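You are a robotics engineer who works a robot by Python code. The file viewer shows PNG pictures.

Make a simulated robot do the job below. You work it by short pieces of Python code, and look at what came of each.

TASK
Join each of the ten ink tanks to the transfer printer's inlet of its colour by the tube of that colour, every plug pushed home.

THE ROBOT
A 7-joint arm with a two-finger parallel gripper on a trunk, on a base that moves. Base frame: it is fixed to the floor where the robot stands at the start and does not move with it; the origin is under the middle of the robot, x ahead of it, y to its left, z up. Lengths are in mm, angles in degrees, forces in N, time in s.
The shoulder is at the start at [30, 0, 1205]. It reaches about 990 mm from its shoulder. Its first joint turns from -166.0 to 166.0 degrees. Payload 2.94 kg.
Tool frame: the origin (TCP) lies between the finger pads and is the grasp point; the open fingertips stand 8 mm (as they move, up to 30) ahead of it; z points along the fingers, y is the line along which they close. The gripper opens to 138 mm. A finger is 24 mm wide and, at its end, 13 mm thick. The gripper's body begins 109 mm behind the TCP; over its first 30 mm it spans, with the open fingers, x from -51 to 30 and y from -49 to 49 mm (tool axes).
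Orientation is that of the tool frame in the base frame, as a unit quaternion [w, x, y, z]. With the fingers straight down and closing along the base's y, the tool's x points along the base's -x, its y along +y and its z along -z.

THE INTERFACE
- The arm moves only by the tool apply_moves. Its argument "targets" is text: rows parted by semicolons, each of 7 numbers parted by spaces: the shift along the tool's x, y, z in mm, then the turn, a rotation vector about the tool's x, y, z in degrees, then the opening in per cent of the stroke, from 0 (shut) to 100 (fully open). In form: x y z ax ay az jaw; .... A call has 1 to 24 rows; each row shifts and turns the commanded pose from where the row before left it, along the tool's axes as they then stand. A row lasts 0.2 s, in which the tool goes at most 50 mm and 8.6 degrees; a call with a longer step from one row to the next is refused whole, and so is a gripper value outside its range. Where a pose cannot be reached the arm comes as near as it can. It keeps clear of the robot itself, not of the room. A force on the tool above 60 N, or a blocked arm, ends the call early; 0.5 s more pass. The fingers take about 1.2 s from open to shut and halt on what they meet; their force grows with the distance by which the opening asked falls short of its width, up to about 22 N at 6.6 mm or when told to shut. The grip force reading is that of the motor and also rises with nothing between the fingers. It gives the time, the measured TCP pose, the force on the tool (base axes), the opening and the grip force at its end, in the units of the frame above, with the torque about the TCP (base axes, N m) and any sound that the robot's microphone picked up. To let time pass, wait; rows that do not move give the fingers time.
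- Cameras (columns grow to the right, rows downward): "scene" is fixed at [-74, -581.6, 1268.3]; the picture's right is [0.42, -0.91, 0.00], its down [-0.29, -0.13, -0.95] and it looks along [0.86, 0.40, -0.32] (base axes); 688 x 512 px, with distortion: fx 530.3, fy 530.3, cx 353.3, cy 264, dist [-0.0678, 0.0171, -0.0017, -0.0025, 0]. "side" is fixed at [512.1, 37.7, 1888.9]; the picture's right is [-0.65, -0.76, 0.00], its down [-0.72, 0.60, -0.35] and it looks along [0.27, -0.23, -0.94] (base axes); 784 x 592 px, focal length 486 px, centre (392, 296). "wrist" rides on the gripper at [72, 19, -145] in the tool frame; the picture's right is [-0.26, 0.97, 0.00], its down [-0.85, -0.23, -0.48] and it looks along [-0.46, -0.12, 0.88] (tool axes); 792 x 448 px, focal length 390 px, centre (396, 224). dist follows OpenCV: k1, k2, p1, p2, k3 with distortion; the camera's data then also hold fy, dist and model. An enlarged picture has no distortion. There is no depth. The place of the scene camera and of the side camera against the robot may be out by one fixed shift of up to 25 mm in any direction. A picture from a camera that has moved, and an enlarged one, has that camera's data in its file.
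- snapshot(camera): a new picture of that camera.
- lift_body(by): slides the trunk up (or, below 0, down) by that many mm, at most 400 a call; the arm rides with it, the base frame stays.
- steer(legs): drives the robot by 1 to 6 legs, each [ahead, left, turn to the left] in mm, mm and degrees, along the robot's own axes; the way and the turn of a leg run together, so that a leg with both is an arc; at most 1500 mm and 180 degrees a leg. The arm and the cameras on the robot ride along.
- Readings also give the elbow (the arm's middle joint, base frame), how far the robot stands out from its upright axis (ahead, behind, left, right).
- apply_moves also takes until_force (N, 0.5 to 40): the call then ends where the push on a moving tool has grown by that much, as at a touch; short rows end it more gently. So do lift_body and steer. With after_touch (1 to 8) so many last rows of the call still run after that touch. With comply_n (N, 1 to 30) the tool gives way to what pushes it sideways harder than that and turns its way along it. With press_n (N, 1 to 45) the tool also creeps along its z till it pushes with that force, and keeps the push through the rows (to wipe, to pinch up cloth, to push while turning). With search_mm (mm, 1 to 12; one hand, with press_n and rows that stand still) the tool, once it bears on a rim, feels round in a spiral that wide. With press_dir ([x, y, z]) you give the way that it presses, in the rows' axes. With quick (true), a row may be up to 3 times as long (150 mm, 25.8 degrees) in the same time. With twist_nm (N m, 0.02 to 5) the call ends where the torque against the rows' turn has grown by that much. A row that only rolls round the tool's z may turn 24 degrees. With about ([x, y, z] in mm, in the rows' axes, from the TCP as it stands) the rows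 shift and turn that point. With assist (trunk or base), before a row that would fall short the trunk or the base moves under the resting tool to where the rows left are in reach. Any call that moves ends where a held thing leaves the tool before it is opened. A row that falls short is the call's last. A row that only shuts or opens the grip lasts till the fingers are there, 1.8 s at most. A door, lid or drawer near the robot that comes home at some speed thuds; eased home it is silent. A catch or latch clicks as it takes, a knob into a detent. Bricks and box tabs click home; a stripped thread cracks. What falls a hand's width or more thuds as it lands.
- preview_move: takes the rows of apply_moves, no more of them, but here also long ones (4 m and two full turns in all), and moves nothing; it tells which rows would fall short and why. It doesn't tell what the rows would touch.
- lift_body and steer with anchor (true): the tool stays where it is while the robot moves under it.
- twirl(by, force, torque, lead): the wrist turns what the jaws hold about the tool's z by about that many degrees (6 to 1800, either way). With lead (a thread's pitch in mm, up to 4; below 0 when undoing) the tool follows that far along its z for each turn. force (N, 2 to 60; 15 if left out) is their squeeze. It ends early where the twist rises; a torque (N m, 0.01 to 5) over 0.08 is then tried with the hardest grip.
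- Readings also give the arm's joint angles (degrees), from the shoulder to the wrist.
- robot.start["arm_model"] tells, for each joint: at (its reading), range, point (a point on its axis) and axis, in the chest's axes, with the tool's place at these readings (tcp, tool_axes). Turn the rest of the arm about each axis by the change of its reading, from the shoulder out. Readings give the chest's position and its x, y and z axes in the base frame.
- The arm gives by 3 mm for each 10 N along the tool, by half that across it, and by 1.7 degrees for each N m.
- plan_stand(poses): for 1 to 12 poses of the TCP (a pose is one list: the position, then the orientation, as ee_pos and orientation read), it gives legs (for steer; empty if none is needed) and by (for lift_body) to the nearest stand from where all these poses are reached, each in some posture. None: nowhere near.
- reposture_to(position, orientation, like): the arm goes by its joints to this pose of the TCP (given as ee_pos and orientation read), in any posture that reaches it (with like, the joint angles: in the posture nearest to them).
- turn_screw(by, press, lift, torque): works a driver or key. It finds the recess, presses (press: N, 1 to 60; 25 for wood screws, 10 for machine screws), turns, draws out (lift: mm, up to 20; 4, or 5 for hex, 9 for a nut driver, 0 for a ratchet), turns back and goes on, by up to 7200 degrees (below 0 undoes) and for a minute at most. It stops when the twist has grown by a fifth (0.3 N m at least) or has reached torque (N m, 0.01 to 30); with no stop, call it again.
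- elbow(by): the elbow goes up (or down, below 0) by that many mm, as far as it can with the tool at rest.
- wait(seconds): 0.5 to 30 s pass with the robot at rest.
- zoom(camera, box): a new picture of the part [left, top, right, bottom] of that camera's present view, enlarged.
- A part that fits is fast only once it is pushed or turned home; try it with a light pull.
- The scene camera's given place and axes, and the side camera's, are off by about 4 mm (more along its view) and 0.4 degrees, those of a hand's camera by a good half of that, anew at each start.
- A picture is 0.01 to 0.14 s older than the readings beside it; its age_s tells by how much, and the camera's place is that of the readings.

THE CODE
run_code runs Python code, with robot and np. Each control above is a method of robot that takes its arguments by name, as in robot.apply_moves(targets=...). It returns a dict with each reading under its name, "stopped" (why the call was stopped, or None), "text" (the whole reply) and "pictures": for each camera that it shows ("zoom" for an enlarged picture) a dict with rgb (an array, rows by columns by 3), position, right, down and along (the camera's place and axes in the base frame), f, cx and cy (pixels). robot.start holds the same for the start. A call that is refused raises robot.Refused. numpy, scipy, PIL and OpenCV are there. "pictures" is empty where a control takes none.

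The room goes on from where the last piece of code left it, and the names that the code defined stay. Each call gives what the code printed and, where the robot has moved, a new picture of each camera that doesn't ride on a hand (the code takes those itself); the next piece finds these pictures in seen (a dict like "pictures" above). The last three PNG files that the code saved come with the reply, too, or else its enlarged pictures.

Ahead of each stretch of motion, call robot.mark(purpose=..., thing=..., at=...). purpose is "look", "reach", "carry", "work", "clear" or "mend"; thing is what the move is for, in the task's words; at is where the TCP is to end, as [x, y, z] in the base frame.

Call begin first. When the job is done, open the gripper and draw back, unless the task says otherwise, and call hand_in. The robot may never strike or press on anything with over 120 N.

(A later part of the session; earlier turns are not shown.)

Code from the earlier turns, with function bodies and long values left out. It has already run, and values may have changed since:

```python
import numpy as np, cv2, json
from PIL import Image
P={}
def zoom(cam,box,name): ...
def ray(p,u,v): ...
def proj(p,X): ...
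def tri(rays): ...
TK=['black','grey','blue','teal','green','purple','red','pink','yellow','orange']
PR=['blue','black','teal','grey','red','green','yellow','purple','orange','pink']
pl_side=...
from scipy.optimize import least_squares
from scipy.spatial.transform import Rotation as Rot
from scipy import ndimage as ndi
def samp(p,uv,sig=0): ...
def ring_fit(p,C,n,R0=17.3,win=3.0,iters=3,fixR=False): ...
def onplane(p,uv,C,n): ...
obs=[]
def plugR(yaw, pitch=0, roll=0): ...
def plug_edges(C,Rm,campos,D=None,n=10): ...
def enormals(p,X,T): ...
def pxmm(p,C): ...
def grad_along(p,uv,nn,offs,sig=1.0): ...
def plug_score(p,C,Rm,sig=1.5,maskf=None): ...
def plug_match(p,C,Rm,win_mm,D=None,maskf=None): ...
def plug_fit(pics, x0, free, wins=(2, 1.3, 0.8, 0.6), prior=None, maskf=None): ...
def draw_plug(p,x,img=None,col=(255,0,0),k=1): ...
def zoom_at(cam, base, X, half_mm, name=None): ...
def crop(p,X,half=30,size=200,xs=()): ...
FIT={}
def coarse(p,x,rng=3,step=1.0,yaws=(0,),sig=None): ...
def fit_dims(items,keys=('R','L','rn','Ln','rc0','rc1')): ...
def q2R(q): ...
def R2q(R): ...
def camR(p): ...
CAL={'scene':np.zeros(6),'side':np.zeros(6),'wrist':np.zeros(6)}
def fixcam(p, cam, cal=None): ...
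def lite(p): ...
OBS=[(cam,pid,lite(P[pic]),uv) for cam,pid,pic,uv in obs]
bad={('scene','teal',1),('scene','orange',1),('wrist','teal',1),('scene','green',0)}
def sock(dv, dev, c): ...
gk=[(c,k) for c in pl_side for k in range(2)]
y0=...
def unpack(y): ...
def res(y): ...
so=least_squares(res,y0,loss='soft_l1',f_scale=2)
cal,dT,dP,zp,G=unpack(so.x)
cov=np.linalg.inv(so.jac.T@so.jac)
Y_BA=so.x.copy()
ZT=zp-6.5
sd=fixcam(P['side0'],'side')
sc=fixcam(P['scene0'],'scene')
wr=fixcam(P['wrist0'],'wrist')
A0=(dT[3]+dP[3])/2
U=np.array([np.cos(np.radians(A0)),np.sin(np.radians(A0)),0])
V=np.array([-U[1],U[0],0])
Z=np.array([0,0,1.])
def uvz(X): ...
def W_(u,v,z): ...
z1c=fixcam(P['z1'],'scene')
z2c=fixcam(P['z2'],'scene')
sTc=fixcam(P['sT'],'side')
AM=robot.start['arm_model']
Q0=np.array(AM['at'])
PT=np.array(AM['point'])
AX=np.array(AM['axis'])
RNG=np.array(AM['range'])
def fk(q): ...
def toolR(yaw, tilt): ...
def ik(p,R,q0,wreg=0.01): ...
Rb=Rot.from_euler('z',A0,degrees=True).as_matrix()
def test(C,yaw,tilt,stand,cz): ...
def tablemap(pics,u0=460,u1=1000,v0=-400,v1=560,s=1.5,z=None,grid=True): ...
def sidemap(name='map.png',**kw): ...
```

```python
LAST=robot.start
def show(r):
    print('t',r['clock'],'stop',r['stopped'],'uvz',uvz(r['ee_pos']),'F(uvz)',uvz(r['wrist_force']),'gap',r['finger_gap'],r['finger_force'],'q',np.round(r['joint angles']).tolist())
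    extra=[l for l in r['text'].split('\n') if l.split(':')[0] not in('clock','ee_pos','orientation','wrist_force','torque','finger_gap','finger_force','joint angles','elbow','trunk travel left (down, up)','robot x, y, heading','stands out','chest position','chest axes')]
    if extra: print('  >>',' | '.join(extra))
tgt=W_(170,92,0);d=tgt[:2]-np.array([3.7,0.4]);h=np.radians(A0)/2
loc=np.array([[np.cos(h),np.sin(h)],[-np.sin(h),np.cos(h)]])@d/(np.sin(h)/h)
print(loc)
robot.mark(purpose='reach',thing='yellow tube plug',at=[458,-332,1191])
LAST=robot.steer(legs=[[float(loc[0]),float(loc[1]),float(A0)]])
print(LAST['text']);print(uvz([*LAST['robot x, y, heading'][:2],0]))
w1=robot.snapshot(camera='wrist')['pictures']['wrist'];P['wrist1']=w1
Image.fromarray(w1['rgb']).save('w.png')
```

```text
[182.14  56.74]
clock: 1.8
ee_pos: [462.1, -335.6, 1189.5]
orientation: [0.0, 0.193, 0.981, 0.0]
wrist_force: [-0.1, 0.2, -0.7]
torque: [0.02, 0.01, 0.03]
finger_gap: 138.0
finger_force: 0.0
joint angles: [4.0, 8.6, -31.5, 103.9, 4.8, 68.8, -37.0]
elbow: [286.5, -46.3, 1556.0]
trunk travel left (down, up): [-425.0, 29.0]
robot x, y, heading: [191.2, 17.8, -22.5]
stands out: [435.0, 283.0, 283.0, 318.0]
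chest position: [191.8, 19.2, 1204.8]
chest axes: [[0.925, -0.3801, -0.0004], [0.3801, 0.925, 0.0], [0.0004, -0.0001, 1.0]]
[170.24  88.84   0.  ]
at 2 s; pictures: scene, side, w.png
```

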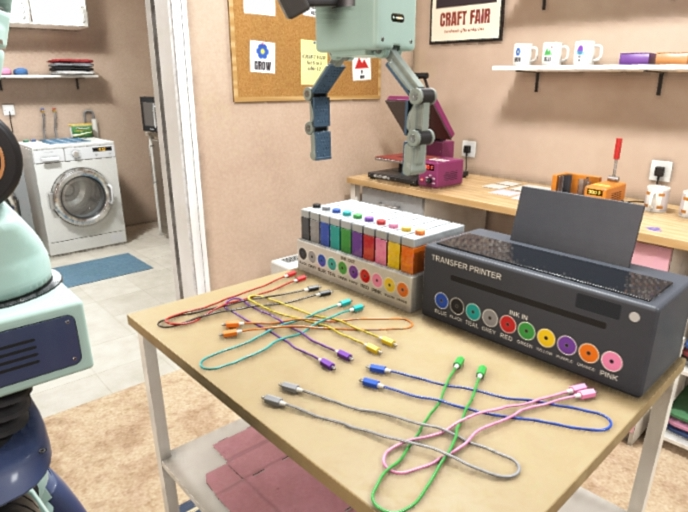

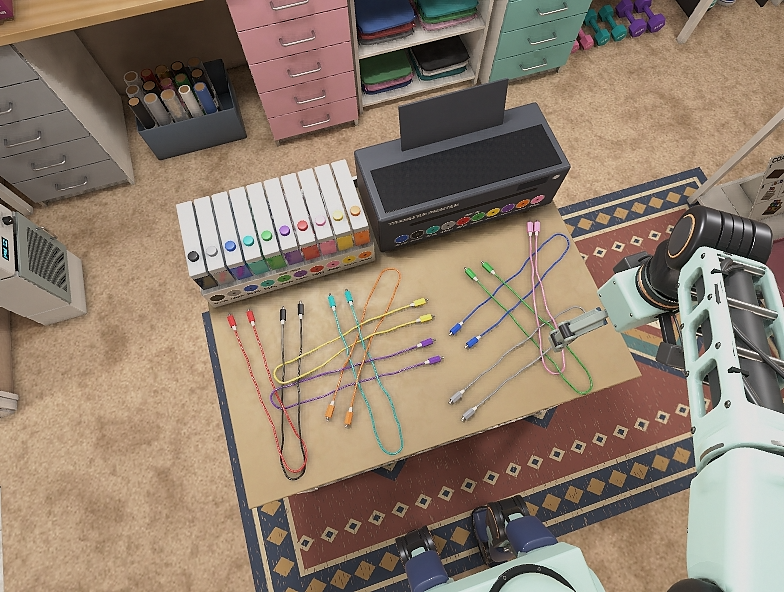

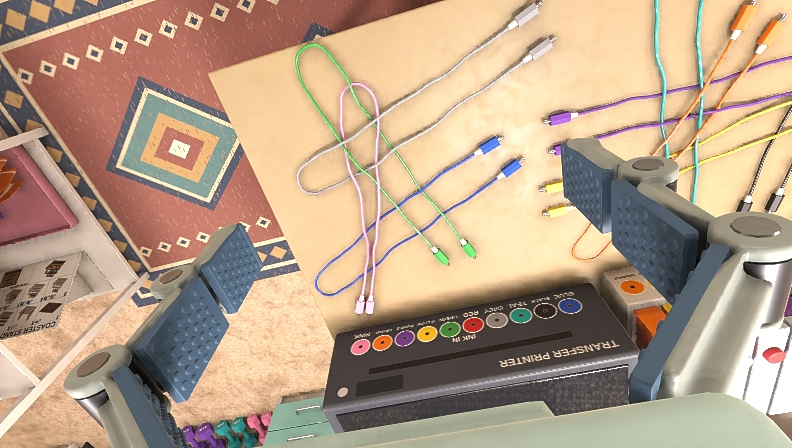

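```python
DV={'T':dT.copy(),'P':dP.copy()}
def SK(dev,c): return sock(DV[dev],dev,c)
GP={ck:np.r_[G[i],zp,FIT['side',ck[0],ck[1]][3],0,30] for i,ck in enumerate(gk)}
OB2=[(cam,0 if cam=='wrist' else -1,pid,p,uv) for cam,pid,p,uv in OBS]
NV=1
def wrist_obs(full,view,socks=(),plugs=(),verbose=True):
    out=[];fc=fixcam(full,'wrist')
    for dev,c in socks:
        z=zoom_at('wrist',fc,SK(dev,c),25);q=fixcam(z,'wrist')
        r=ring_fit(q,SK(dev,c),U,R0=17,win=3.5)
        if r is None or r[2]<45: 
            if verbose: print('no',dev,c)
            continue
        if verbose: print(dev,c,uvz(r[0]-SK(dev,c)),round(r[1],2),r[2])
        out.append(('wrist',view,(dev,c),lite(z),proj(q,r[0])[0]))
    for ck in plugs:
        z=zoom_at('wrist',fc,GP[ck][:3],35);q=fixcam(z,'wrist')
        x=coarse(q,GP[ck],4,0.5);x,qq=plug_fit([q],x,[0,1,3],wins=(1,0.8,0.6))
        if verbose: print(ck,uvz(x[:3]-GP[ck][:3]),round(x[3]-GP[ck][3],1),round(qq,2))
        if qq>0.65: out.append(('wrist',view,('G',)+ck,lite(z),proj(q,x[:3])[0]))
    return out
OB2+=wrist_obs(w1,1,[('P',c) for c in PR]+[('T','orange')],[(c,k) for c in('grey','blue','green','pink','orange') for k in(0,1)]+[('purple',1)]);NV=2
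def BA(sp=0.5,sr=0.07,extra=None):
    global Y_BA,DV,ZT,zp
    ng=32+2*len(gk)
    y0=np.r_[Y_BA[:ng],np.zeros(6*NV)]
    groups={}
    for cam,view,pid,p,uv in OB2: groups.setdefault((cam,view,tuple(np.round(p['position'],1))),[]).append((pid,p,uv))
    GG=[]
    for (cam,view,_),L in groups.items():
        p=L[0][1];Rc=camR(p);Uu,_,Vt=np.linalg.svd(Rc)
        GG.append((cam,view,np.array(p['position']),Uu@Vt,[l[0] for l in L],np.array([[(l[2][0]-l[1]['cx'])/l[1]['f'],(l[2][1]-l[1]['cy'])/l[1]['f']] for l in L])))
    def res(y):
        cal,dT,dP,zp,G=unpack(y[:ng]);E=y[ng:].reshape(-1,6);r=[]
        for cam,view,pos,Rc,pids,xy in GG:
            X=np.array([np.r_[G[gk.index(pid[1:])],zp] if pid[0]=='G' else sock(dT if pid[0]=='T' else dP,*pid) for pid in pids])
            c=cal[cam];pos2=pos+Rc@c[:3];R2=Rc@Rot.from_rotvec(np.radians(c[3:])).as_matrix()
            if view>=0:
                tcp=pos+Rc@TCP_IN_CAM;dR=Rot.from_rotvec(np.radians(E[view,3:])).as_matrix()
                pos2=tcp+E[view,:3]+dR@(pos2-tcp);R2=dR@R2
            L=(X-pos2)@R2;r.append(((L[:,:2]-xy*L[:,2:])/0.12).ravel())
        r.append(y[:3]/14)
        r.append(y[3:9]/np.array([3,3,5,.3,.3,.3]));r.append(y[9:15]/np.array([3,3,5,.3,.3,.3]));r.append(y[15:21]/np.array([1.7,1.7,2.5,.17,.17,.17]))
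        r.append((E/np.array([sp]*3+[sr]*3)).ravel())
        if extra: r.append(extra(cal,dT,dP,zp))
        return np.concatenate(r)
    so=least_squares(res,y0,loss='soft_l1',f_scale=2)
    cal,dT,dP,zp,G=unpack(so.x[:ng]);CAL.update(cal);Y_BA=so.x.copy();DV={'T':dT.copy(),'P':dP.copy()};ZT=zp-6.5
    sdv=np.sqrt(np.diag(np.linalg.inv(so.jac.T@so.jac)))
    print('wrist cal',CAL['wrist'],'+-',sdv[15:21]);print('T',uvz(dT[:3]),dT[3:],'P',uvz(dP[:3]),dP[3:],'zp',round(zp,2),'+-',sdv[21:24],sdv[31]);print('view errs',so.x[ng:].reshape(-1,6)[-6:],'cost',round(so.cost,1),len(so.fun))
    return G
Rt0=q2R(robot.start['orientation']);p0=P['wrist0']
print(Rt0.T@(p0['position']-np.array(robot.start['ee_pos'])),(Rt0.T@camR(p0)).T.round(4).tolist())
Rt1=q2R(LAST['orientation']);print(Rt1.T@(w1['position']-np.array(LAST['ee_pos'])),(Rt1.T@camR(w1)).T.round(4).tolist())
TCP_IN_CAM=camR(p0).T@(np.array(robot.start['ee_pos'])-p0['position']);print(TCP_IN_CAM,camR(w1).T@(np.array(LAST['ee_pos'])-w1['position']))
G=BA()
for i,ck in enumerate(gk): GP[ck][:3]=np.r_[G[i],zp]
```

```text
P blue [ 0.    0.82 -3.56] 16.67 93
P black [ 0.    0.82 -3.53] 16.78 106
P teal [ 0.    0.66 -3.57] 16.98 93
P grey [ 0.    0.62 -3.58] 17.11 119
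P red [ 0.    0.54 -3.6 ] 16.93 111
P green [ 0.    0.47 -3.61] 17.02 112
P yellow [ 0.    0.62 -3.66] 17.02 120
P purple [ 0.    0.62 -3.67] 16.77 98
P orange [ 0.    0.48 -3.68] 17.01 118
P pink [ 0.    0.63 -3.72] 17.03 118
T orange [ 0.    1.16 -3.49] 16.66 120
('grey', 0) [-1.23 -0.58  0.  ] 0.1 0.93
('grey', 1) [-1.09 -0.56  0.  ] 0.2 0.92
('blue', 0) [-1.78 -0.21  0.  ] -0.0 0.98
('blue', 1) [-1.6 -0.2  0. ] 0.1 0.99
('green', 0) [-2.56  0.32  0.  ] -0.2 0.87
('green', 1) [-2.45  0.59  0.  ] -0.1 0.92
('pink', 0) [-3.04  1.65  0.  ] 0.1 0.9
('pink', 1) [-2.99  1.72  0.  ] 0.1 0.88
('orange', 0) [-1.92 -0.79  0.  ] 0.5 0.76
('orange', 1) [-1.39  0.02  0.  ] 3.6 0.74
('purple', 1) [-1.65 -0.55  0.  ] 0.1 0.95
[  71.36   20.25 -145.94] [[-0.2634, 0.9647, 0.0001], [-0.8483, -0.2315, -0.476], [-0.4592, -0.1254, 0.8795]]
[  72.     19.37 -145.  ] [[-0.261, 0.9653, -0.0001], [-0.85, -0.2297, -0.4742], [-0.4577, -0.1237, 0.8804]]
[ -0.73  -4.25 163.66] [  0.08  -3.11 163.01]
wrist cal [-0.56 -0.95 -1.06 -0.28 -0.08 -0.11] +- [1.43 1.51 2.32 0.07 0.08 0.12]
T [939.79 489.42 850.86] [-22.23  39.02] P [953.2   42.69 850.86] [-22.24  38.98] zp 807.69 +- [4.02 2.96 3.3 ] 3.433272441239981
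view errs [[ 0.   -0.31 -0.91  0.04  0.07  0.07]
 [ 0.01  0.31  0.9  -0.14 -0.07 -0.05]] cost 39.1 299
at 2 s; pictures: 075_zoom.png, 076_zoom.png, 077_zoom.png
```

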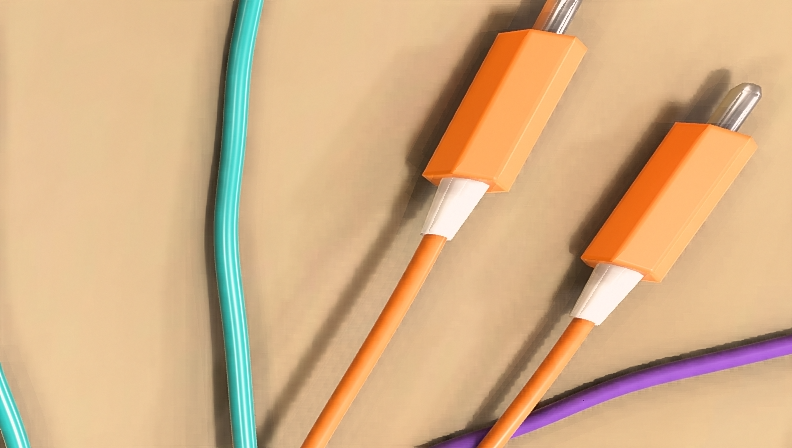

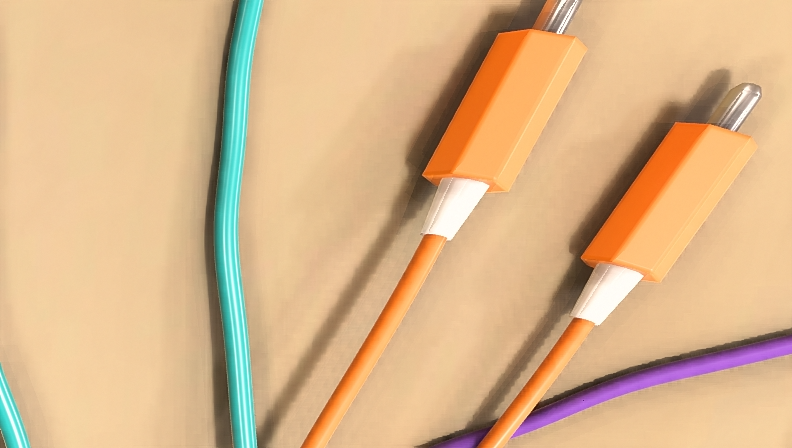

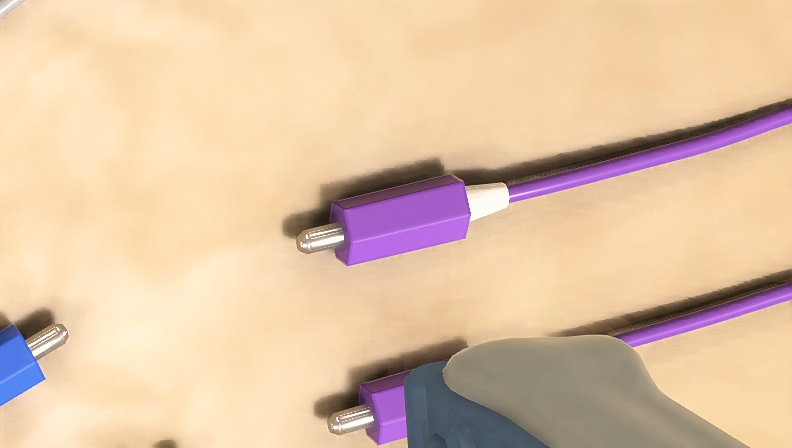

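```python
CAM_T=np.array([72.,19.37,-145.])
_c=np.array([[-0.261,0.9653,-0.0001],[-0.85,-0.2297,-0.4742],[-0.4577,-0.1237,0.8804]]).T;_u,_,_v=np.linalg.svd(_c);CAM_R=_u@_v
TCP_IN_CAM=-CAM_R.T@CAM_T
def pose_cam(pic):
    Rc=camR(pic);u_,_,v_=np.linalg.svd(Rc);R=(u_@v_)@CAM_R.T
    return np.array(pic['position'])-R@CAM_T,R
def pose_rep(r): return np.array(r['ee_pos'],float),q2R(r['orientation'])
def wrap(a): return (a+180)%360-180
def yaw_tilt(R):
    l=R[:,1];yaw=np.degrees(np.arctan2(-l[0],l[1]));yaw=A0+wrap(yaw-A0)
    d=np.array([np.cos(np.radians(yaw)),np.sin(np.radians(yaw)),0])
    return yaw,np.degrees(np.arctan2(R[:,2]@d,-R[2,2]))
JAW=100.
def mkrows(start,wps,vmax=44,wmax=7.8,blend=40,ramp=1.5,nmin=1,yaw0=None):
    # wps: (p,yaw,tilt,jaw[,extra rotvec deg in tool axes])
    p0,R0=start;y0,t0=yaw_tilt(R0)
    if yaw0 is not None: y0=yaw0+wrap(y0-yaw0)
    e0=np.degrees(Rot.from_matrix(toolR(y0,t0).T@R0).as_rotvec())
    S=[np.r_[p0,y0,t0,JAW,e0]]+[np.r_[w[0],w[1],w[2],w[3],w[4] if len(w)>4 else np.zeros(3)] for w in wps]
    pts=[S[0]]
    for i in range(1,len(S)-1):
        a,b,c=S[i-1],S[i],S[i+1]
        fa=min(0.5,blend/max(1e-6,np.linalg.norm(b[:3]-a[:3])));fc=min(0.5,blend/max(1e-6,np.linalg.norm(c[:3]-b[:3])))
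        A=b+(a-b)*fa;C=b+(c-b)*fc
        for t in np.linspace(0,1,12): pts.append((1-t)**2*A+2*t*(1-t)*b+t*t*C)
    pts.append(S[-1]);pts=np.array(pts);d=np.diff(pts,axis=0)
    cost=np.maximum(np.linalg.norm(d[:,:3],axis=1)/vmax,np.sqrt(d[:,3]**2+d[:,4]**2+(d[:,6:]**2).sum(1))/wmax)+1e-6
    cs=np.r_[0,np.cumsum(cost)];L=cs[-1]
    N=nmin
    while True:
        k=np.arange(N)+0.5;v=np.minimum(1,np.minimum(k,N-k)/ramp+0.1) if ramp>0 else np.ones(N)
        if v.sum()>=L: break
        N+=1
    s=np.cumsum(v)/v.sum()*L
    Q=np.stack([np.interp(s,cs,pts[:,j]) for j in range(pts.shape[1])],1)
    rows=[];p,R=p0,R0
    for q in Q:
        Rn=toolR(q[3],q[4])@Rot.from_rotvec(np.radians(q[6:9])).as_matrix()
        rows.append(np.r_[R.T@(q[:3]-p),np.degrees(Rot.from_matrix(R.T@Rn).as_rotvec()),q[5]]);p,R=q[:3],Rn
    return rows
def txt(rows): return '; '.join(' '.join('%.3f'%x for x in r) for r in rows)
LOG=[]
def run(rows,quiet=False,**kw):
    global LAST,JAW
    for i in range(0,len(rows),24):
        ch=rows[i:i+24]
        LAST=robot.apply_moves(targets=txt(ch),**kw);JAW=float(ch[-1][6])
        LOG.append({k:v for k,v in LAST.items() if k!='pictures'})
        if not quiet or LAST['stopped']: show(LAST)
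        if LAST['stopped']: break
    return LAST
def prev(rows):
    r=robot.preview_move(targets=txt(rows[:24]));return r['text']
GO=np.array([0.,0,22.])
x=GP['yellow',0];tilt=24
R=toolR(x[3],tilt);hov=x[:3]-R@GO+55*Z
rows=mkrows(pose_rep(LAST),[(hov+40*Z,x[3],tilt,18),(hov,x[3],tilt,18)])
print(len(rows),prev(rows))
robot.mark(purpose='reach',thing='yellow tube plug',at=(hov-55*Z).round().tolist())
run(rows)
print(uvz(hov),LAST['pictures'].keys())
w=robot.snapshot(camera='wrist')['pictures']['wrist'];Image.fromarray(w['rgb']).save('w.png')
print(pose_cam(w)[0]-pose_rep(LAST)[0],pose_cam(w)[0]-hov,yaw_tilt(pose_cam(w)[1]),x[3])
```

```text
14 every row is in reach
t 5.2 stop None uvz [801.01  57.52 883.3 ] F(uvz) [ 0.35 -0.07  0.4 ] gap 24.7 0.1 q [-31.0, 68.0, -42.0, 74.0, 19.0, 50.0, 88.0]
  >> joints allow a turn about the tool's z of: [100.0, -300.0]
[801.75  57.22 882.78] dict_keys([])
[-0.3  -0.46  0.67] [-0.87  0.11  1.18] (np.float64(-111.72062198789742), np.float64(24.136782496176764)) -111.52990004194159
at 5 s; pictures: scene, side, w.png
```

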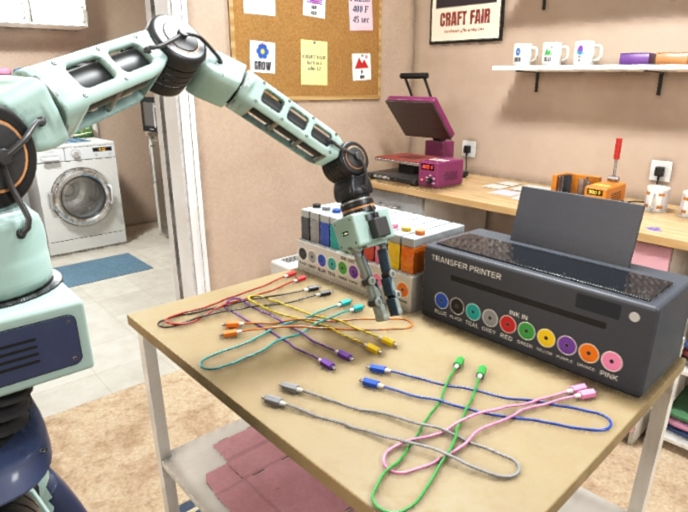

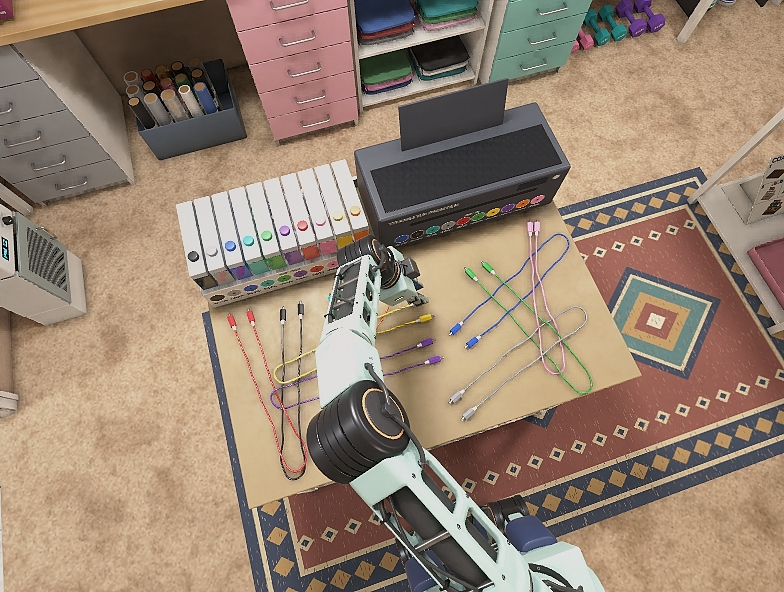

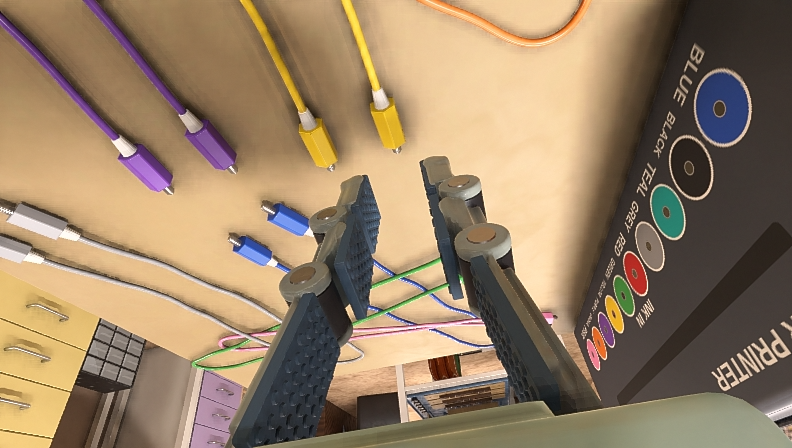

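```python
OB2+=wrist_obs(w,2,[('P',c) for c in PR[:6]],[('yellow',0),('yellow',1),('purple',0),('purple',1),('blue',0),('blue',1),('grey',0)]);NV=3
G=BA(0.6,0.1)
for i,ck in enumerate(gk): GP[ck][:3]=np.r_[G[i],zp]
pT,RT=pose_cam(w);WH=w
zw=zoom('wrist',[310,135,490,237],'fw')
zs=zoom('scene',[340,250,435,321+10],'fs')
```

```text
P blue [-0.   -2.19  0.86] 16.69 103
P black [-0.   -2.26  0.89] 16.78 112
P teal [-0.   -2.31  0.93] 16.79 113
P grey [ 0.   -2.6   0.96] 17.1 119
P red [-0.   -2.77  0.99] 16.87 111
P green [ 0.   -2.92  1.05] 16.99 115
('yellow', 0) [-0.44 -2.17  0.  ] 0.1 0.69
('yellow', 1) [-0.54 -2.01  0.  ] 0.1 0.8
('purple', 0) [-0.61 -1.67  0.  ] 0.0 0.78
('purple', 1) [-0.7  -1.95  0.  ] 0.0 0.81
('blue', 0) [-0.81 -2.31  0.  ] -0.3 0.75
('blue', 1) [-0.86 -2.4   0.  ] -0.2 0.84
('grey', 0) [-0.88 -1.81  0.  ] 0.2 0.81
wrist cal [-1.08 -0.86 -1.45 -0.25 -0.09 -0.17] +- [0.82 1.33 1.95 0.07 0.08 0.1 ]
T [938.29 487.91 852.14] [-22.2   38.94] P [951.9   42.04 852.18] [-22.2   38.91] zp 809.04 +- [1.61 1.75 2.12] 2.1374501862725452
view errs [[-0.01 -0.39 -0.87  0.07  0.03  0.05]
 [ 0.03  0.32  0.91 -0.13 -0.12 -0.07]
 [ 0.    0.05 -0.02  0.07  0.07  0.03]] cost 40.7 331
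at 5 s; pictures: fw.png, fs.png
```

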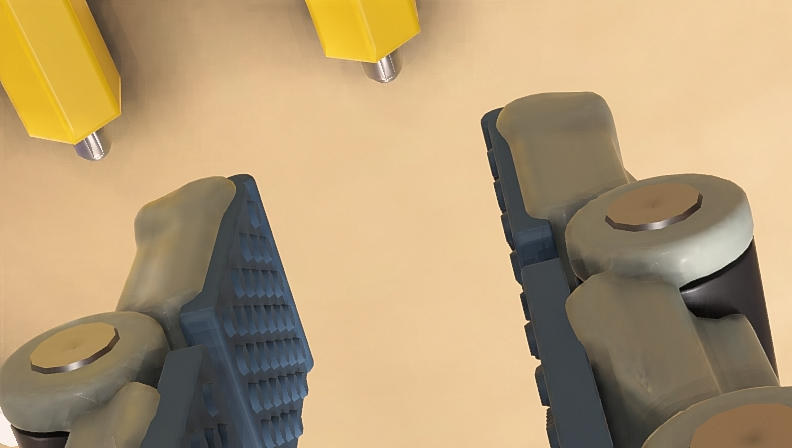

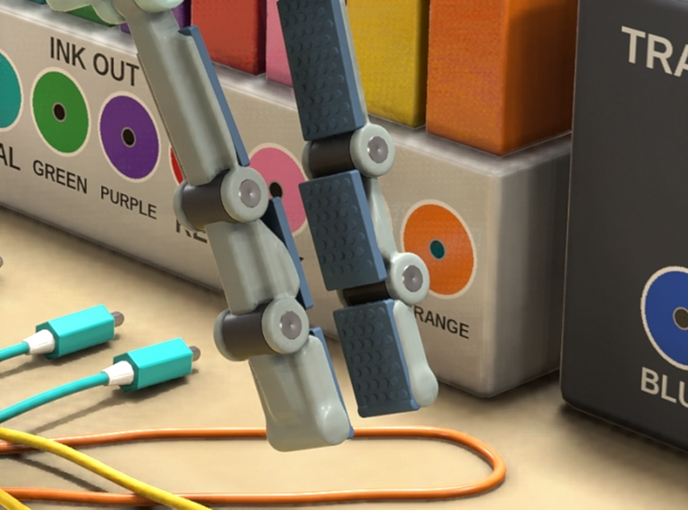

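```python
fw=fixcam(P['fw'],'wrist');fs=fixcam(P['fs'],'scene')
T_=lambda X:RT.T@(X-pT)
for n,a,b in [('+y +x',(482,114),(360,416)),('-y -x',(313,366),(354,436))]:
    X,e=tri([ray(fw,*a),ray(fs,*b)]);print(n,T_(X),e)
for n,p,uv,y in [('w -y +x',fw,(251,175),-12.6),('w -y -x',fw,(313,366),-12.6),('s +y +x',fs,(360,416),12.6),('s +y -x',fs,(408,411),12.6),('s +y +x top',fs,(333,309),12.6),('s +y -x top',fs,(381,301),12.6)]:
    print(n,T_(onplane(p,uv,pT+RT[:,1]*y,RT[:,1])))
for n,uv in [('-y +x',(251,175)),('+y +x',(482,114)),('+y outer',(605,97)),('-y outer',(137,211))]:
    print(n,T_(onplane(fw,uv,pT+RT[:,0]*11.5,RT[:,0])))
print('joint',T_(tri([ray(fs,409,279),ray(fs,409,279)])[0]) if 0 else T_(onplane(fs,(409,279),pT-RT[:,0]*13,RT[:,0])),T_(onplane(fs,(289,323),pT-RT[:,0]*13,RT[:,0])),T_(onplane(fw,(655,203),pT+RT[:,0]*13,RT[:,0])),T_(onplane(fw,(74,349),pT+RT[:,0]*13,RT[:,0])))
print(AM['point'][-1],AM['tcp'])
Image.fromarray(np.zeros((8,8,3),np.uint8)).save('n.png')
```

```text
+y +x [12.19 13.19 26.82] [0.17848539525067325, 0.17848539525049278]
-y -x [-11.88 -12.86  27.34] [0.4210683330952548, 0.4210683330954357]
w -y +x [ 11.83 -12.6   27.44]
w -y -x [-12.3  -12.6   27.56]
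s +y +x [11.3  12.6  26.65]
s +y -x [-9.45 12.6  27.21]
s +y +x top [ 9.56 12.6  -6.82]
s +y -x top [-11.47  12.6   -6.63]
-y +x [ 11.5  -12.77  28.36]
+y +x [11.5  12.99 29.12]
+y outer [11.5  25.88 24.91]
-y outer [ 11.5  -25.5   26.16]
joint [-13.    24.78  -9.96] [-13.   -26.57 -10.51] [13.   26.78 -8.  ] [ 13.   -26.27  -8.98]
[383.5, -224.9, 187.1] [383.7, -224.9, -14.9]
at 5 s; pictures: n.png
```

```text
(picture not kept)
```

```python
ZTIP=28.0
def GOf(tilt,h=5.5,front=9.5):
    t=np.radians(tilt);a=24*np.cos(t)-front
    return np.array([12-a*np.cos(t)-h*np.sin(t),0,ZTIP+a*np.sin(t)-h*np.cos(t)])
def jawp(g): return g/138*100
def wpic(X,half=35):
    full=robot.snapshot(camera='wrist')['pictures']['wrist']
    z=zoom_at('wrist',fixcam(full,'wrist'),X,half)
    return fixcam(z,'wrist'),pose_cam(full),full
q,pose,full=wpic(GP['yellow',0][:3])
x=coarse(q,GP['yellow',0],3,0.5);x,qq=plug_fit([q],x,[0,1,3],wins=(1,0.8,0.6));print(uvz(x[:3]),x[3],qq)
R=toolR(x[3],tilt);g=x[:3]-R@GOf(tilt);print(uvz(g),GOf(tilt))
run(mkrows(pose,[(g+22*Z,x[3],tilt,jawp(23)),(g+5*Z,x[3],tilt,jawp(23))],vmax=25))
dn=R.T@(-Z)
run([np.r_[dn*1.0,0,0,0,JAW]]*9,until_force=2.0)
print(LAST['text'])
q2,pose2,full=wpic(x[:3],30);Image.fromarray(draw_plug(q2,x)).save('w.png')
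print('tool above planned grasp',uvz(pose2[0]-g),uvz(pose_rep(LAST)[0]-g))
zs=zoom_at('scene',fixcam(P['scene0'],'scene'),x[:3],30);Image.fromarray(zs['rgb']).save('s.png')
```

```text
[801.    47.56 809.04] -111.40587774640908 0.7037037037037037
[800.81  60.41 834.  ] [-1.59  0.   28.03]
t 6.3 stop None uvz [802.02  61.39 837.1 ] F(uvz) [ 0.92 -0.92  0.6 ] gap 23.0 0.1 q [-30.0, 74.0, -40.0, 71.0, 20.0, 48.0, 89.0]
  >> joints allow a turn about the tool's z of: [100.0, -300.0]
t 8.6 stop stopped in row 9: the force on the tool changed by as much as was asked; the commanded pose now lies on the row's line, as far along as the tool got uvz [801.01  59.9  831.6 ] F(uvz) [-0.22 -0.52 -0.2 ] gap 23.0 0.1 q [-30.0, 74.0, -40.0, 71.0, 20.0, 48.0, 89.0]
  >> joints allow a turn about the tool's z of: [100.0, -300.0] | stopped in row 9: the force on the tool changed by as much as was asked; the commanded pose now lies on the row's line, as far along as the tool got
clock: 8.6
ee_pos: [764.1, -247.7, 831.6]
orientation: [0.115, 0.808, 0.552, -0.171]
wrist_force: [-0.4, -0.4, -0.2]
torque: [0.0, -0.02, -0.01]
finger_gap: 23.0
finger_force: 0.1
joint angles: [-29.7, 74.1, -39.6, 71.2, 20.2, 47.7, 88.9]
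elbow: [574.3, 28.4, 1278.6]
joints allow a turn about the tool's z of: [100.0, -300.0]
trunk travel left (down, up): [-425.0, 29.0]
robot x, y, heading: [195.6, 18.8, -22.5]
stands out: [678.0, 283.0, 283.0, 283.0]
chest position: [192.0, 19.3, 1204.8]
chest axes: [[0.9248, -0.3805, 0.0], [0.3805, 0.9248, 0.0], [0.0, 0.0, 1.0]]
stopped in row 9: the force on the tool changed by as much as was asked; the commanded pose now lies on the row's line, as far along as the tool got
tool above planned grasp [ 1.04  0.04 -3.01] [ 0.19 -0.51 -2.4 ]
at 9 s; pictures: scene, side, w.png, s.png
```

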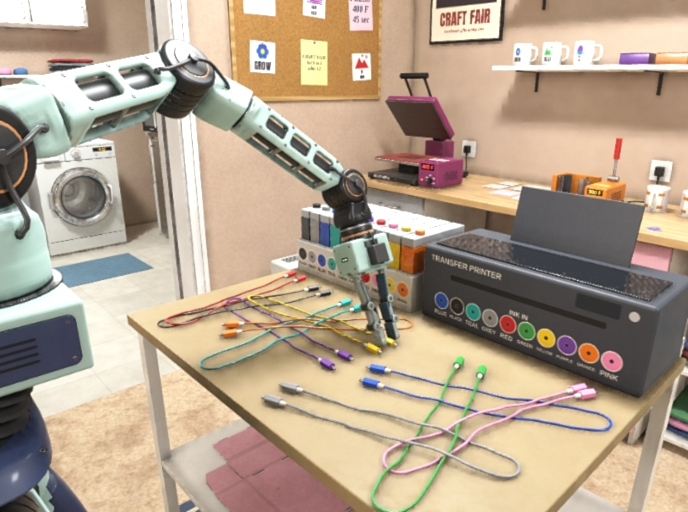

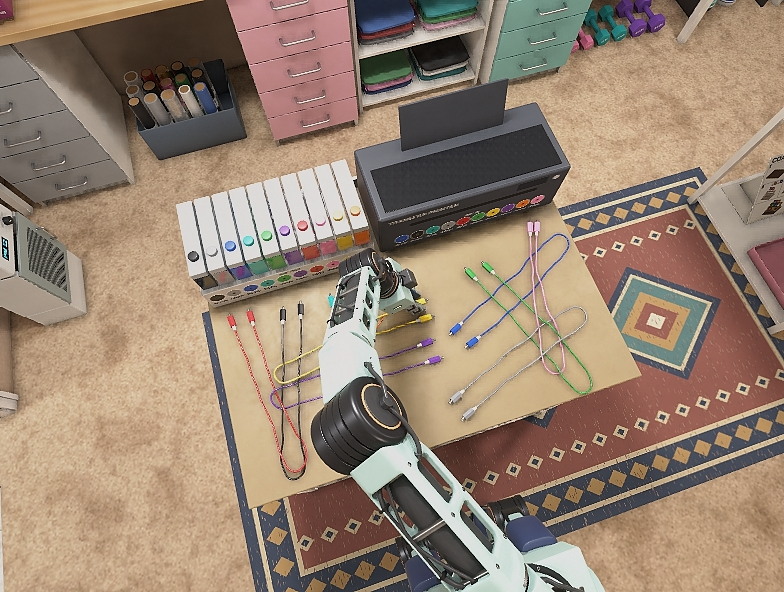

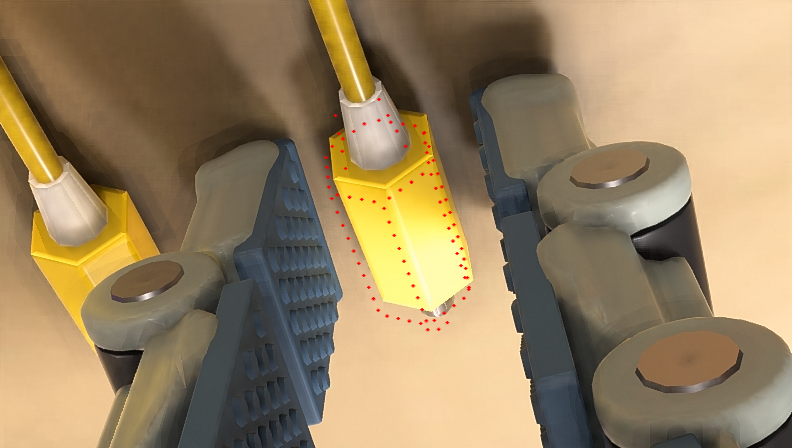

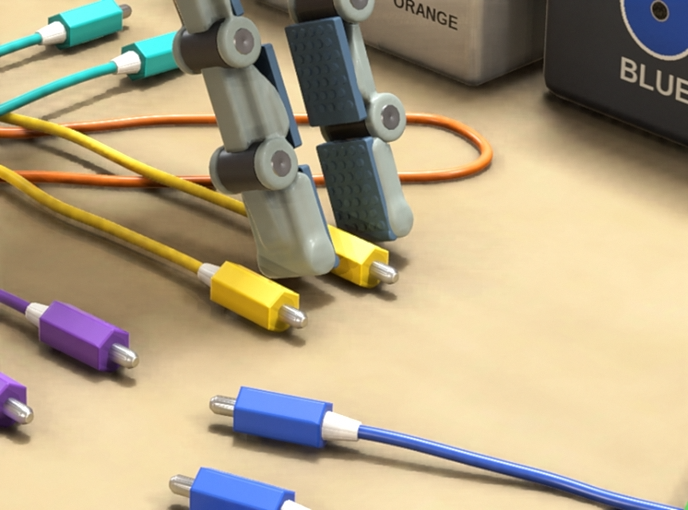

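```python
Image.fromarray(full['rgb']).save('w.png')
new=wrist_obs(full,3,[('P',c) for c in PR[:5]],[('purple',0),('purple',1),('grey',0)])
xx=coarse(q2,x,5,0.5);xx,qq=plug_fit([q2],xx,[0,1,2,3],wins=(1,0.8,0.6,0.4));print('free z',uvz(xx[:3]-x[:3]),xx[3],qq)
xx=coarse(q2,x,5,0.5);xx,qq=plug_fit([q2],xx,[0,1,3],wins=(1,0.8,0.6,0.4));print(uvz(xx[:3]-x[:3]),xx[3],qq)
zz=zoom_at('wrist',fixcam(full,'wrist'),x[:3],30)
new.append(('wrist',3,('G','yellow',0),lite(zz),proj(q2,xx[:3])[0]))
Image.fromarray(draw_plug(q2,xx)).save('w2.png')
OB2+=new;NV=4
G=BA(0.6,0.1)
for i,ck in enumerate(gk): GP[ck][:3]=np.r_[G[i],zp]
for xc in(12,-12):
    print('corner by reading',uvz(pose2[0]+pose2[1]@np.array([xc,11.5,28])),ZT)
zsc=fixcam(zs,'scene')
print(proj(zsc,[pose2[0]+pose2[1]@np.array([a,b,27.3]) for a in(12,-12) for b in(11.8,-11.8)]))
print(proj(zsc,[pose2[0]+pose2[1]@np.array([-13,b,-9.5]) for b in(25,-25)]))
```

```text
no P blue
P black [-0.    0.97 -1.48] 16.65 111
P teal [-0.    1.26 -1.51] 16.62 114
P grey [ 0.    1.32 -1.55] 16.91 120
P red [ 0.    1.48 -1.59] 16.71 114
('purple', 0) [2.96 2.48 0.  ] 0.1 0.71
('purple', 1) [3.7  2.66 0.  ] 0.2 0.78
('grey', 0) [4.97 3.19 0.  ] -6.4 0.24
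free z [ 0.82  1.16 -1.35] -111.38294373430988 0.9540229885057471
[1.   2.88 0.  ] -111.49644289125195 0.9540229885057471
wrist cal [-1.02 -1.03 -2.13 -0.26 -0.09 -0.19] +- [0.8  1.35 1.99 0.06 0.08 0.09]
T [939.19 489.48 851.24] [-22.2   39.04] P [952.82  42.43 851.3 ] [-22.2   39.01] zp 808.02 +- [1.56 1.69 2.18] 2.1858206133583686
view errs [[-0.12 -0.25 -1.02  0.08  0.04  0.03]
 [ 0.05  0.12  0.76 -0.12 -0.13 -0.09]
 [ 0.45  0.04 -0.87  0.07  0.04  0.02]
 [-0.35  0.07  1.17  0.01  0.06  0.03]] cost 45.9 351
corner by reading [813.25  60.26 800.49] 801.5168547181679
corner by reading [813.6   38.31 810.2 ] 801.5168547181679
[[341.26 248.96]
 [291.33 271.8 ]
 [392.45 244.48]
 [342.4  267.66]]
[[390.88 122.26]
 [283.74 167.79]]
at 9 s; pictures: w.png, w2.png
```

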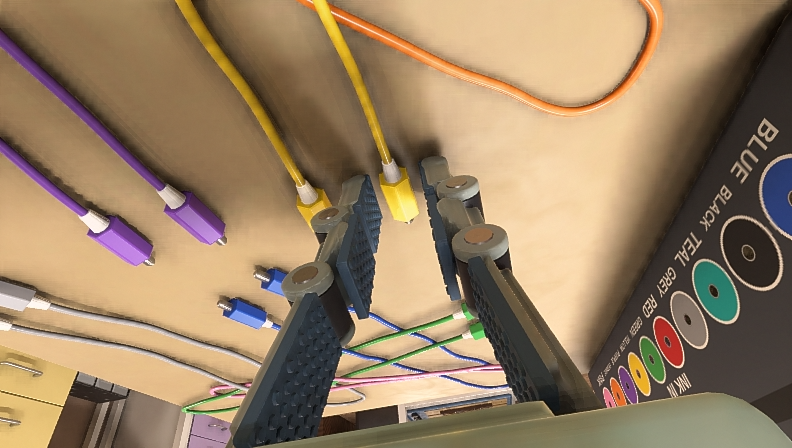

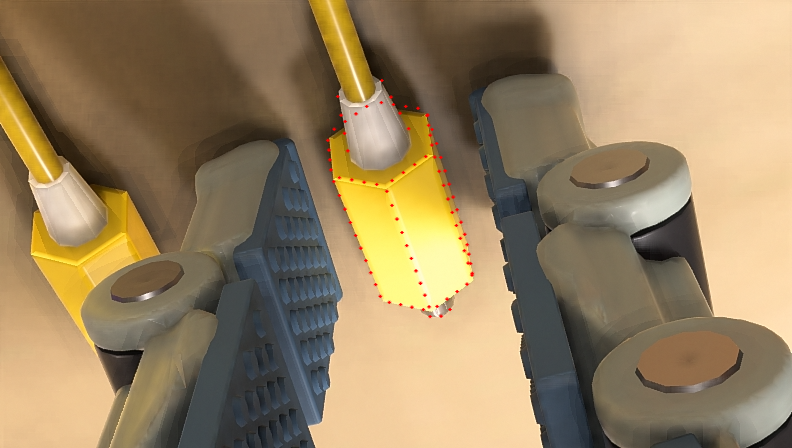

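```python
run([np.r_[0,0,0,0,0,0,0.]])
def inhand_fit(x0t=None,name=None,verbose=True):
    # plug pose in the tool frame from one enlarged hand picture
    full=robot.snapshot(camera='wrist')['pictures']['wrist'];p,R=pose_cam(full)
    yw,tl=yaw_tilt(R)
    C=p+R@(GOf(tl) if x0t is None else x0t)
    q=fixcam(zoom_at('wrist',fixcam(full,'wrist'),C,20),'wrist')
    def mf(pp,X):
        # leave out points that the +y or -y finger hides
        c=R.T@(pp['position']-p);L=(X-p)@R;ok=np.ones(len(X),bool)
        for t in np.linspace(0.004,0.6,150):
            Y=L+(c-L)*t
            ok&=~((np.abs(Y[:,0])<12.6)&(Y[:,2]<28.3)&(np.abs(Y[:,1])>5.9)&(np.abs(Y[:,1])<30))
        return ok
    x=np.r_[C,yw,0,30.]
    x=coarse(q,x,5,0.5)
    x,qq=plug_fit([q],x,[0,1,2,3,4,5],wins=(1.2,0.8,0.6,0.4,0.3),prior=[1.5,1.5,1.5,1,2,3],maskf=mf)
    Ct=R.T@(x[:3]-p);at=R.T@plugR(*x[3:])[:,0]
    if verbose: print('in hand',Ct,'yaw',round(x[3]-yw,2),'pitch',round(x[4],2),'roll',round(x[5],1),'q',round(qq,2))
    if name: Image.fromarray(draw_plug(q,x)).save(name)
    return x,Ct,at,(p,R),full,q
x,Ct,at,pose,full,q=inhand_fit(name='h0.png')
C0=Ct.copy()
S=SK('T','yellow');R1=toolR(A0,tilt)
def tcp_for(C,yaw,tl,Ct): return C-toolR(yaw,tl)@Ct
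robot.mark(purpose='carry',thing='yellow tube plug to the yellow ink tank outlet',at=tcp_for(S-13*U,A0,tilt,Ct).round().tolist())
yw=x[3]
wps=[(tcp_for(W_(803,50,835),yw,tilt,Ct),yw,tilt,0),(tcp_for(W_(860,105,856),A0-42,tilt,Ct),A0-42,tilt,0),(tcp_for(S-(22.5+12)*U,A0,tilt,Ct),A0,tilt,0)]
rows=mkrows(pose,wps,vmax=30);print(len(rows),prev(rows))
run(rows)
x,Ct,at,pose,full,q=inhand_fit(Ct,name='h1.png');Image.fromarray(full['rgb']).save('w.png')
```

```text
t 9.1 stop None uvz [800.88  59.95 831.5 ] F(uvz) [-0.04  0.09 -0.3 ] gap 15.5 21.8 q [-30.0, 74.0, -40.0, 71.0, 20.0, 48.0, 89.0]
  >> mean force: [-0.15, 0.46, 0.57] | joints allow a turn about the tool's z of: [100.0, -300.0]
in hand [-1.35  0.42 26.13] yaw -0.48 pitch -0.5 roll 28.9 q 0.62
14 every row is in reach
t 12.4 stop None uvz [892.81 177.81 876.9 ] F(uvz) [ 0.8  -0.11 -0.3 ] gap 15.5 21.9 q [-11.0, 59.0, -3.0, 79.0, -4.0, 18.0, 12.0]
  >> joints allow a turn about the tool's z of: [210.0, -230.0]
in hand [-1.    0.47 25.46] yaw -0.85 pitch 0.03 roll 30.1 q 0.59
at 12 s; pictures: scene, side, h0.png, h1.png, w.png
```

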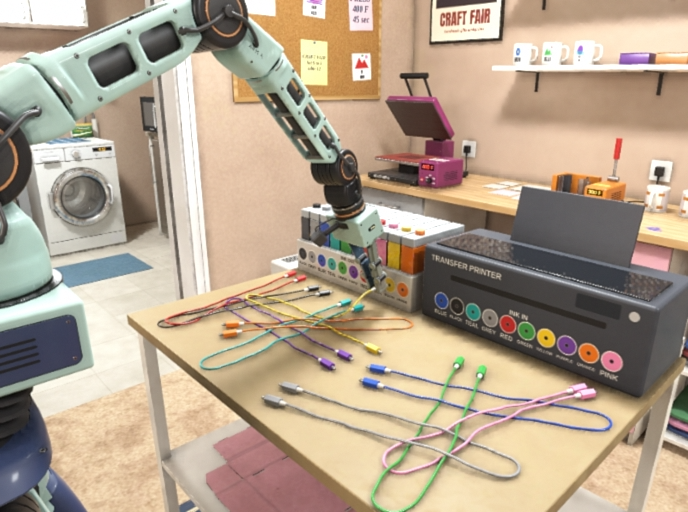

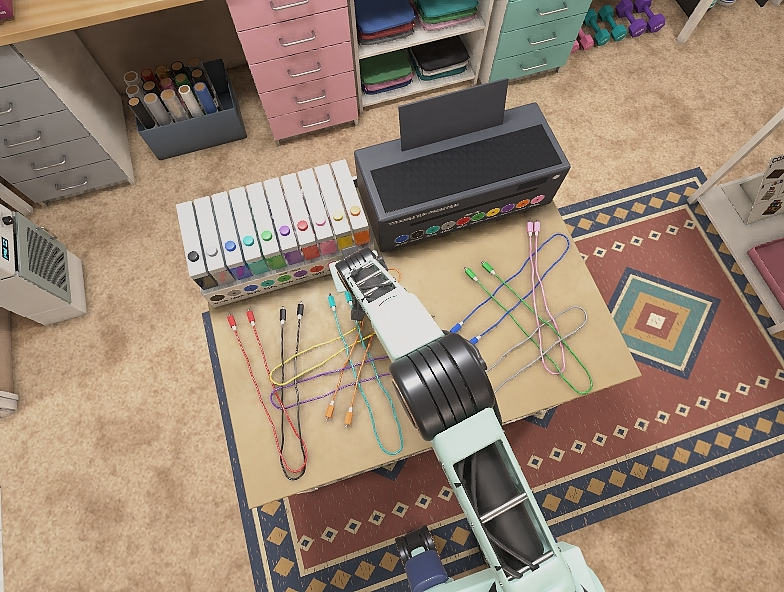

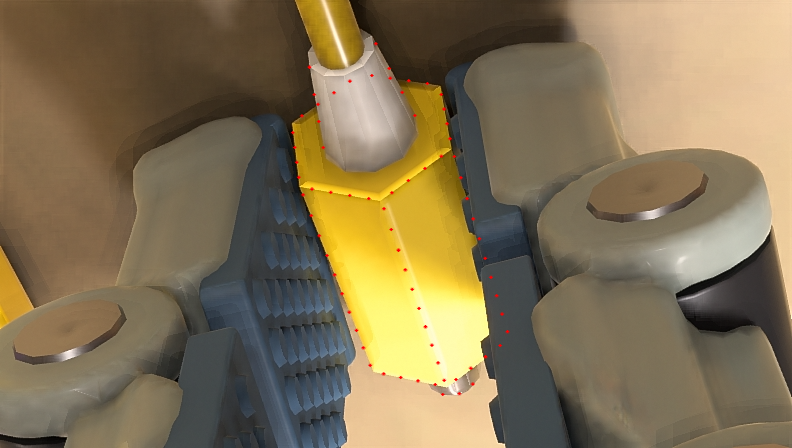

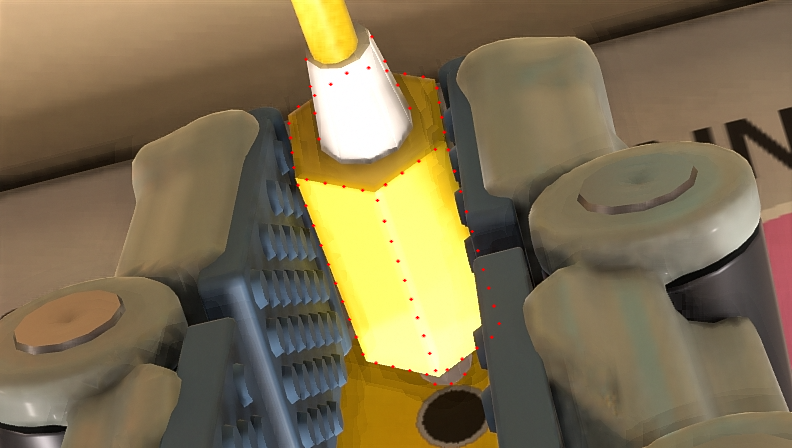

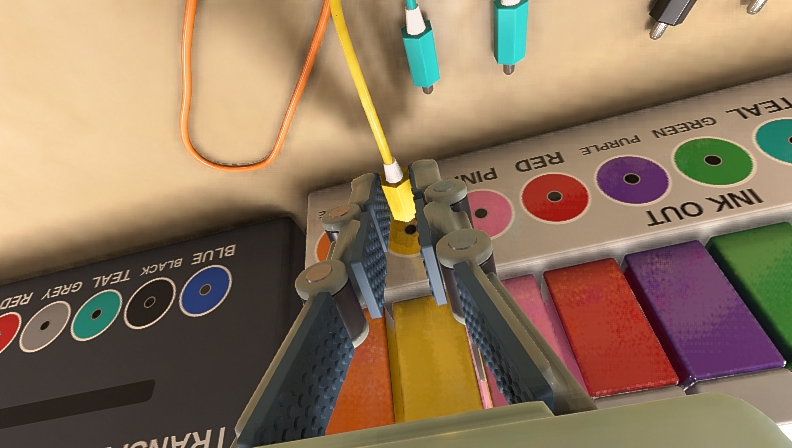

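```python
def visible_ring(fc,pose,C):
    H,W=fc['rgb'].shape[:2]
    a=np.linspace(0,2*np.pi,24,endpoint=False);X=C+16.9*(np.cos(a)[:,None]*V+np.sin(a)[:,None]*Z)
    if ((X-fc['position'])@fc['along']).min()<30: return 0
    uv=proj(fc,X);ok=(uv[:,0]>2)&(uv[:,0]<W-2)&(uv[:,1]>2)&(uv[:,1]<H-2)&(uv[:,1]<440-uv[:,0]*0.06)
    p,R=pose;c=R.T@(fc['position']-p);L=(X-p)@R
    for t in np.linspace(0.004,0.9,120):
        Y=L+(c-L)*t;ok&=~((np.abs(Y[:,0])<13)&(Y[:,2]<29)&(np.abs(Y[:,1])<np.where(Y[:,2]>2,21,np.where(Y[:,2]>-60,32,45))))
    return ok.mean()
def socket_view(full,pose,dev,c,verbose=True,nmax=9):
    # returns the target socket's place in this view's frame, and the raw observations
    fc=fixcam(full,'wrist');S=SK(dev,c);cand=[]
    for d_,L in(('T',TK),('P',PR)):
        for cc in L:
            C=SK(d_,cc)
            if np.linalg.norm(C-S)<260 and visible_ring(fc,pose,C)>0.7: cand.append((np.linalg.norm(C-S),d_,cc))
    cand.sort();ob=[]
    for _,d_,cc in cand[:nmax]:
        z=zoom_at('wrist',fc,SK(d_,cc),22);q=fixcam(z,'wrist')
        r=ring_fit(q,SK(d_,cc),U,R0=16.9,win=3.0)
        if r is None or r[2]<55 or abs(r[1]-16.9)>0.5: continue
        ob.append(((d_,cc),lite(z),lite(q),proj(q,r[0])[0],r[1],r[2]))
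    def mv(y,X): return S+y[:3]+(X-S)@Rot.from_rotvec(np.radians(y[3:])).as_matrix().T
    def res(y):
        r=[(proj(q,mv(y,SK(*pid)))[0]-uv)/pxmm(q,SK(*pid))/0.1 for pid,_,q,uv,_,_ in ob]
        return np.concatenate(r+[y[:3]/1.2,y[3:]/0.12])
    so=least_squares(res,np.zeros(6),loss='soft_l1',f_scale=1.5)
    sdv=np.sqrt(np.diag(np.linalg.inv(so.jac.T@so.jac)))
    if verbose: print('rings',[(o[0][1],round(o[4],2),o[5]) for o in ob],'\n shift',uvz(so.x[:3]),'rot',so.x[3:],'sd',sdv[:3],'res',round(float(np.abs(so.fun[:-6]).max()*0.1),2) if ob else None)
    return S+so.x[:3],ob
def hole_fit(q,S,maskf=None):
    # edge of the dark hole, in the face plane
    ang=np.linspace(0,2*np.pi,72,endpoint=False);C=S.copy();R=3.2
    for win in(1.5,0.8,0.5):
        rr=np.arange(R-win,R+win,0.03);D=np.cos(ang)[:,None]*V+np.sin(ang)[:,None]*Z
        X=C+rr[None,:,None]*D[:,None,:];I=samp(q,proj(q,X.reshape(-1,3)).reshape(72,-1,2)).sum(-1)
        g=ndi.gaussian_filter1d(I,3,axis=1,order=1,mode='nearest');k=g.argmax(1);ok=(g.max(1)>0.3*np.percentile(g.max(1),70))&(k>1)&(k<len(rr)-2)
        so=least_squares(lambda y:(y[0]*np.cos(ang)+y[1]*np.sin(ang)+y[2]-rr[k])[ok],[0,0,R],loss='cauchy',f_scale=0.07)
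        C=C+so.x[0]*V+so.x[1]*Z;R=so.x[2]
    return C,R,int((np.abs(so.fun)<0.12).sum())
Sv,ob=socket_view(full,pose,'T','yellow')
qh=fixcam(zoom_at('wrist',fixcam(full,'wrist'),Sv,20),'wrist')
hf=hole_fit(qh,Sv);print('hole',uvz(hf[0]-Sv),hf[1:])
tip=x[:3]+22.5*plugR(*x[3:])[:,0];print('tip->socket',uvz(Sv-tip),'yaw',x[3]-A0,'pitch',x[4])
OB2+=[('wrist',NV,o[0],o[1],o[3]) for o in ob];NV+=1
zs=fixcam(zoom_at('scene',fixcam(P['scene0'],'scene'),tip,30),'scene')
im=draw_plug(zs,np.r_[x[:3]-(Sv-S),x[3:]]);Image.fromarray(im).save('s.png')
```

```text
rings [('red', np.float64(16.8), 120), ('purple', np.float64(16.75), 117), ('blue', np.float64(16.8), 104), ('green', np.float64(16.74), 120), ('black', np.float64(16.88), 108), ('teal', np.float64(16.85), 117), ('grey', np.float64(17.19), 120)] 
 shift [-1.29 -0.67  0.14] rot [ 0.01 -0.   -0.03] sd [0.1  0.07 0.07] res 0.09
hole [-0.   -0.08 -0.1 ] (np.float64(3.2559183959885956), 65)
tip->socket [10.91 -1.23 -2.83] yaw -0.7455305416724904 pitch 0.030284899069439295
at 12 s; pictures: s.png
```

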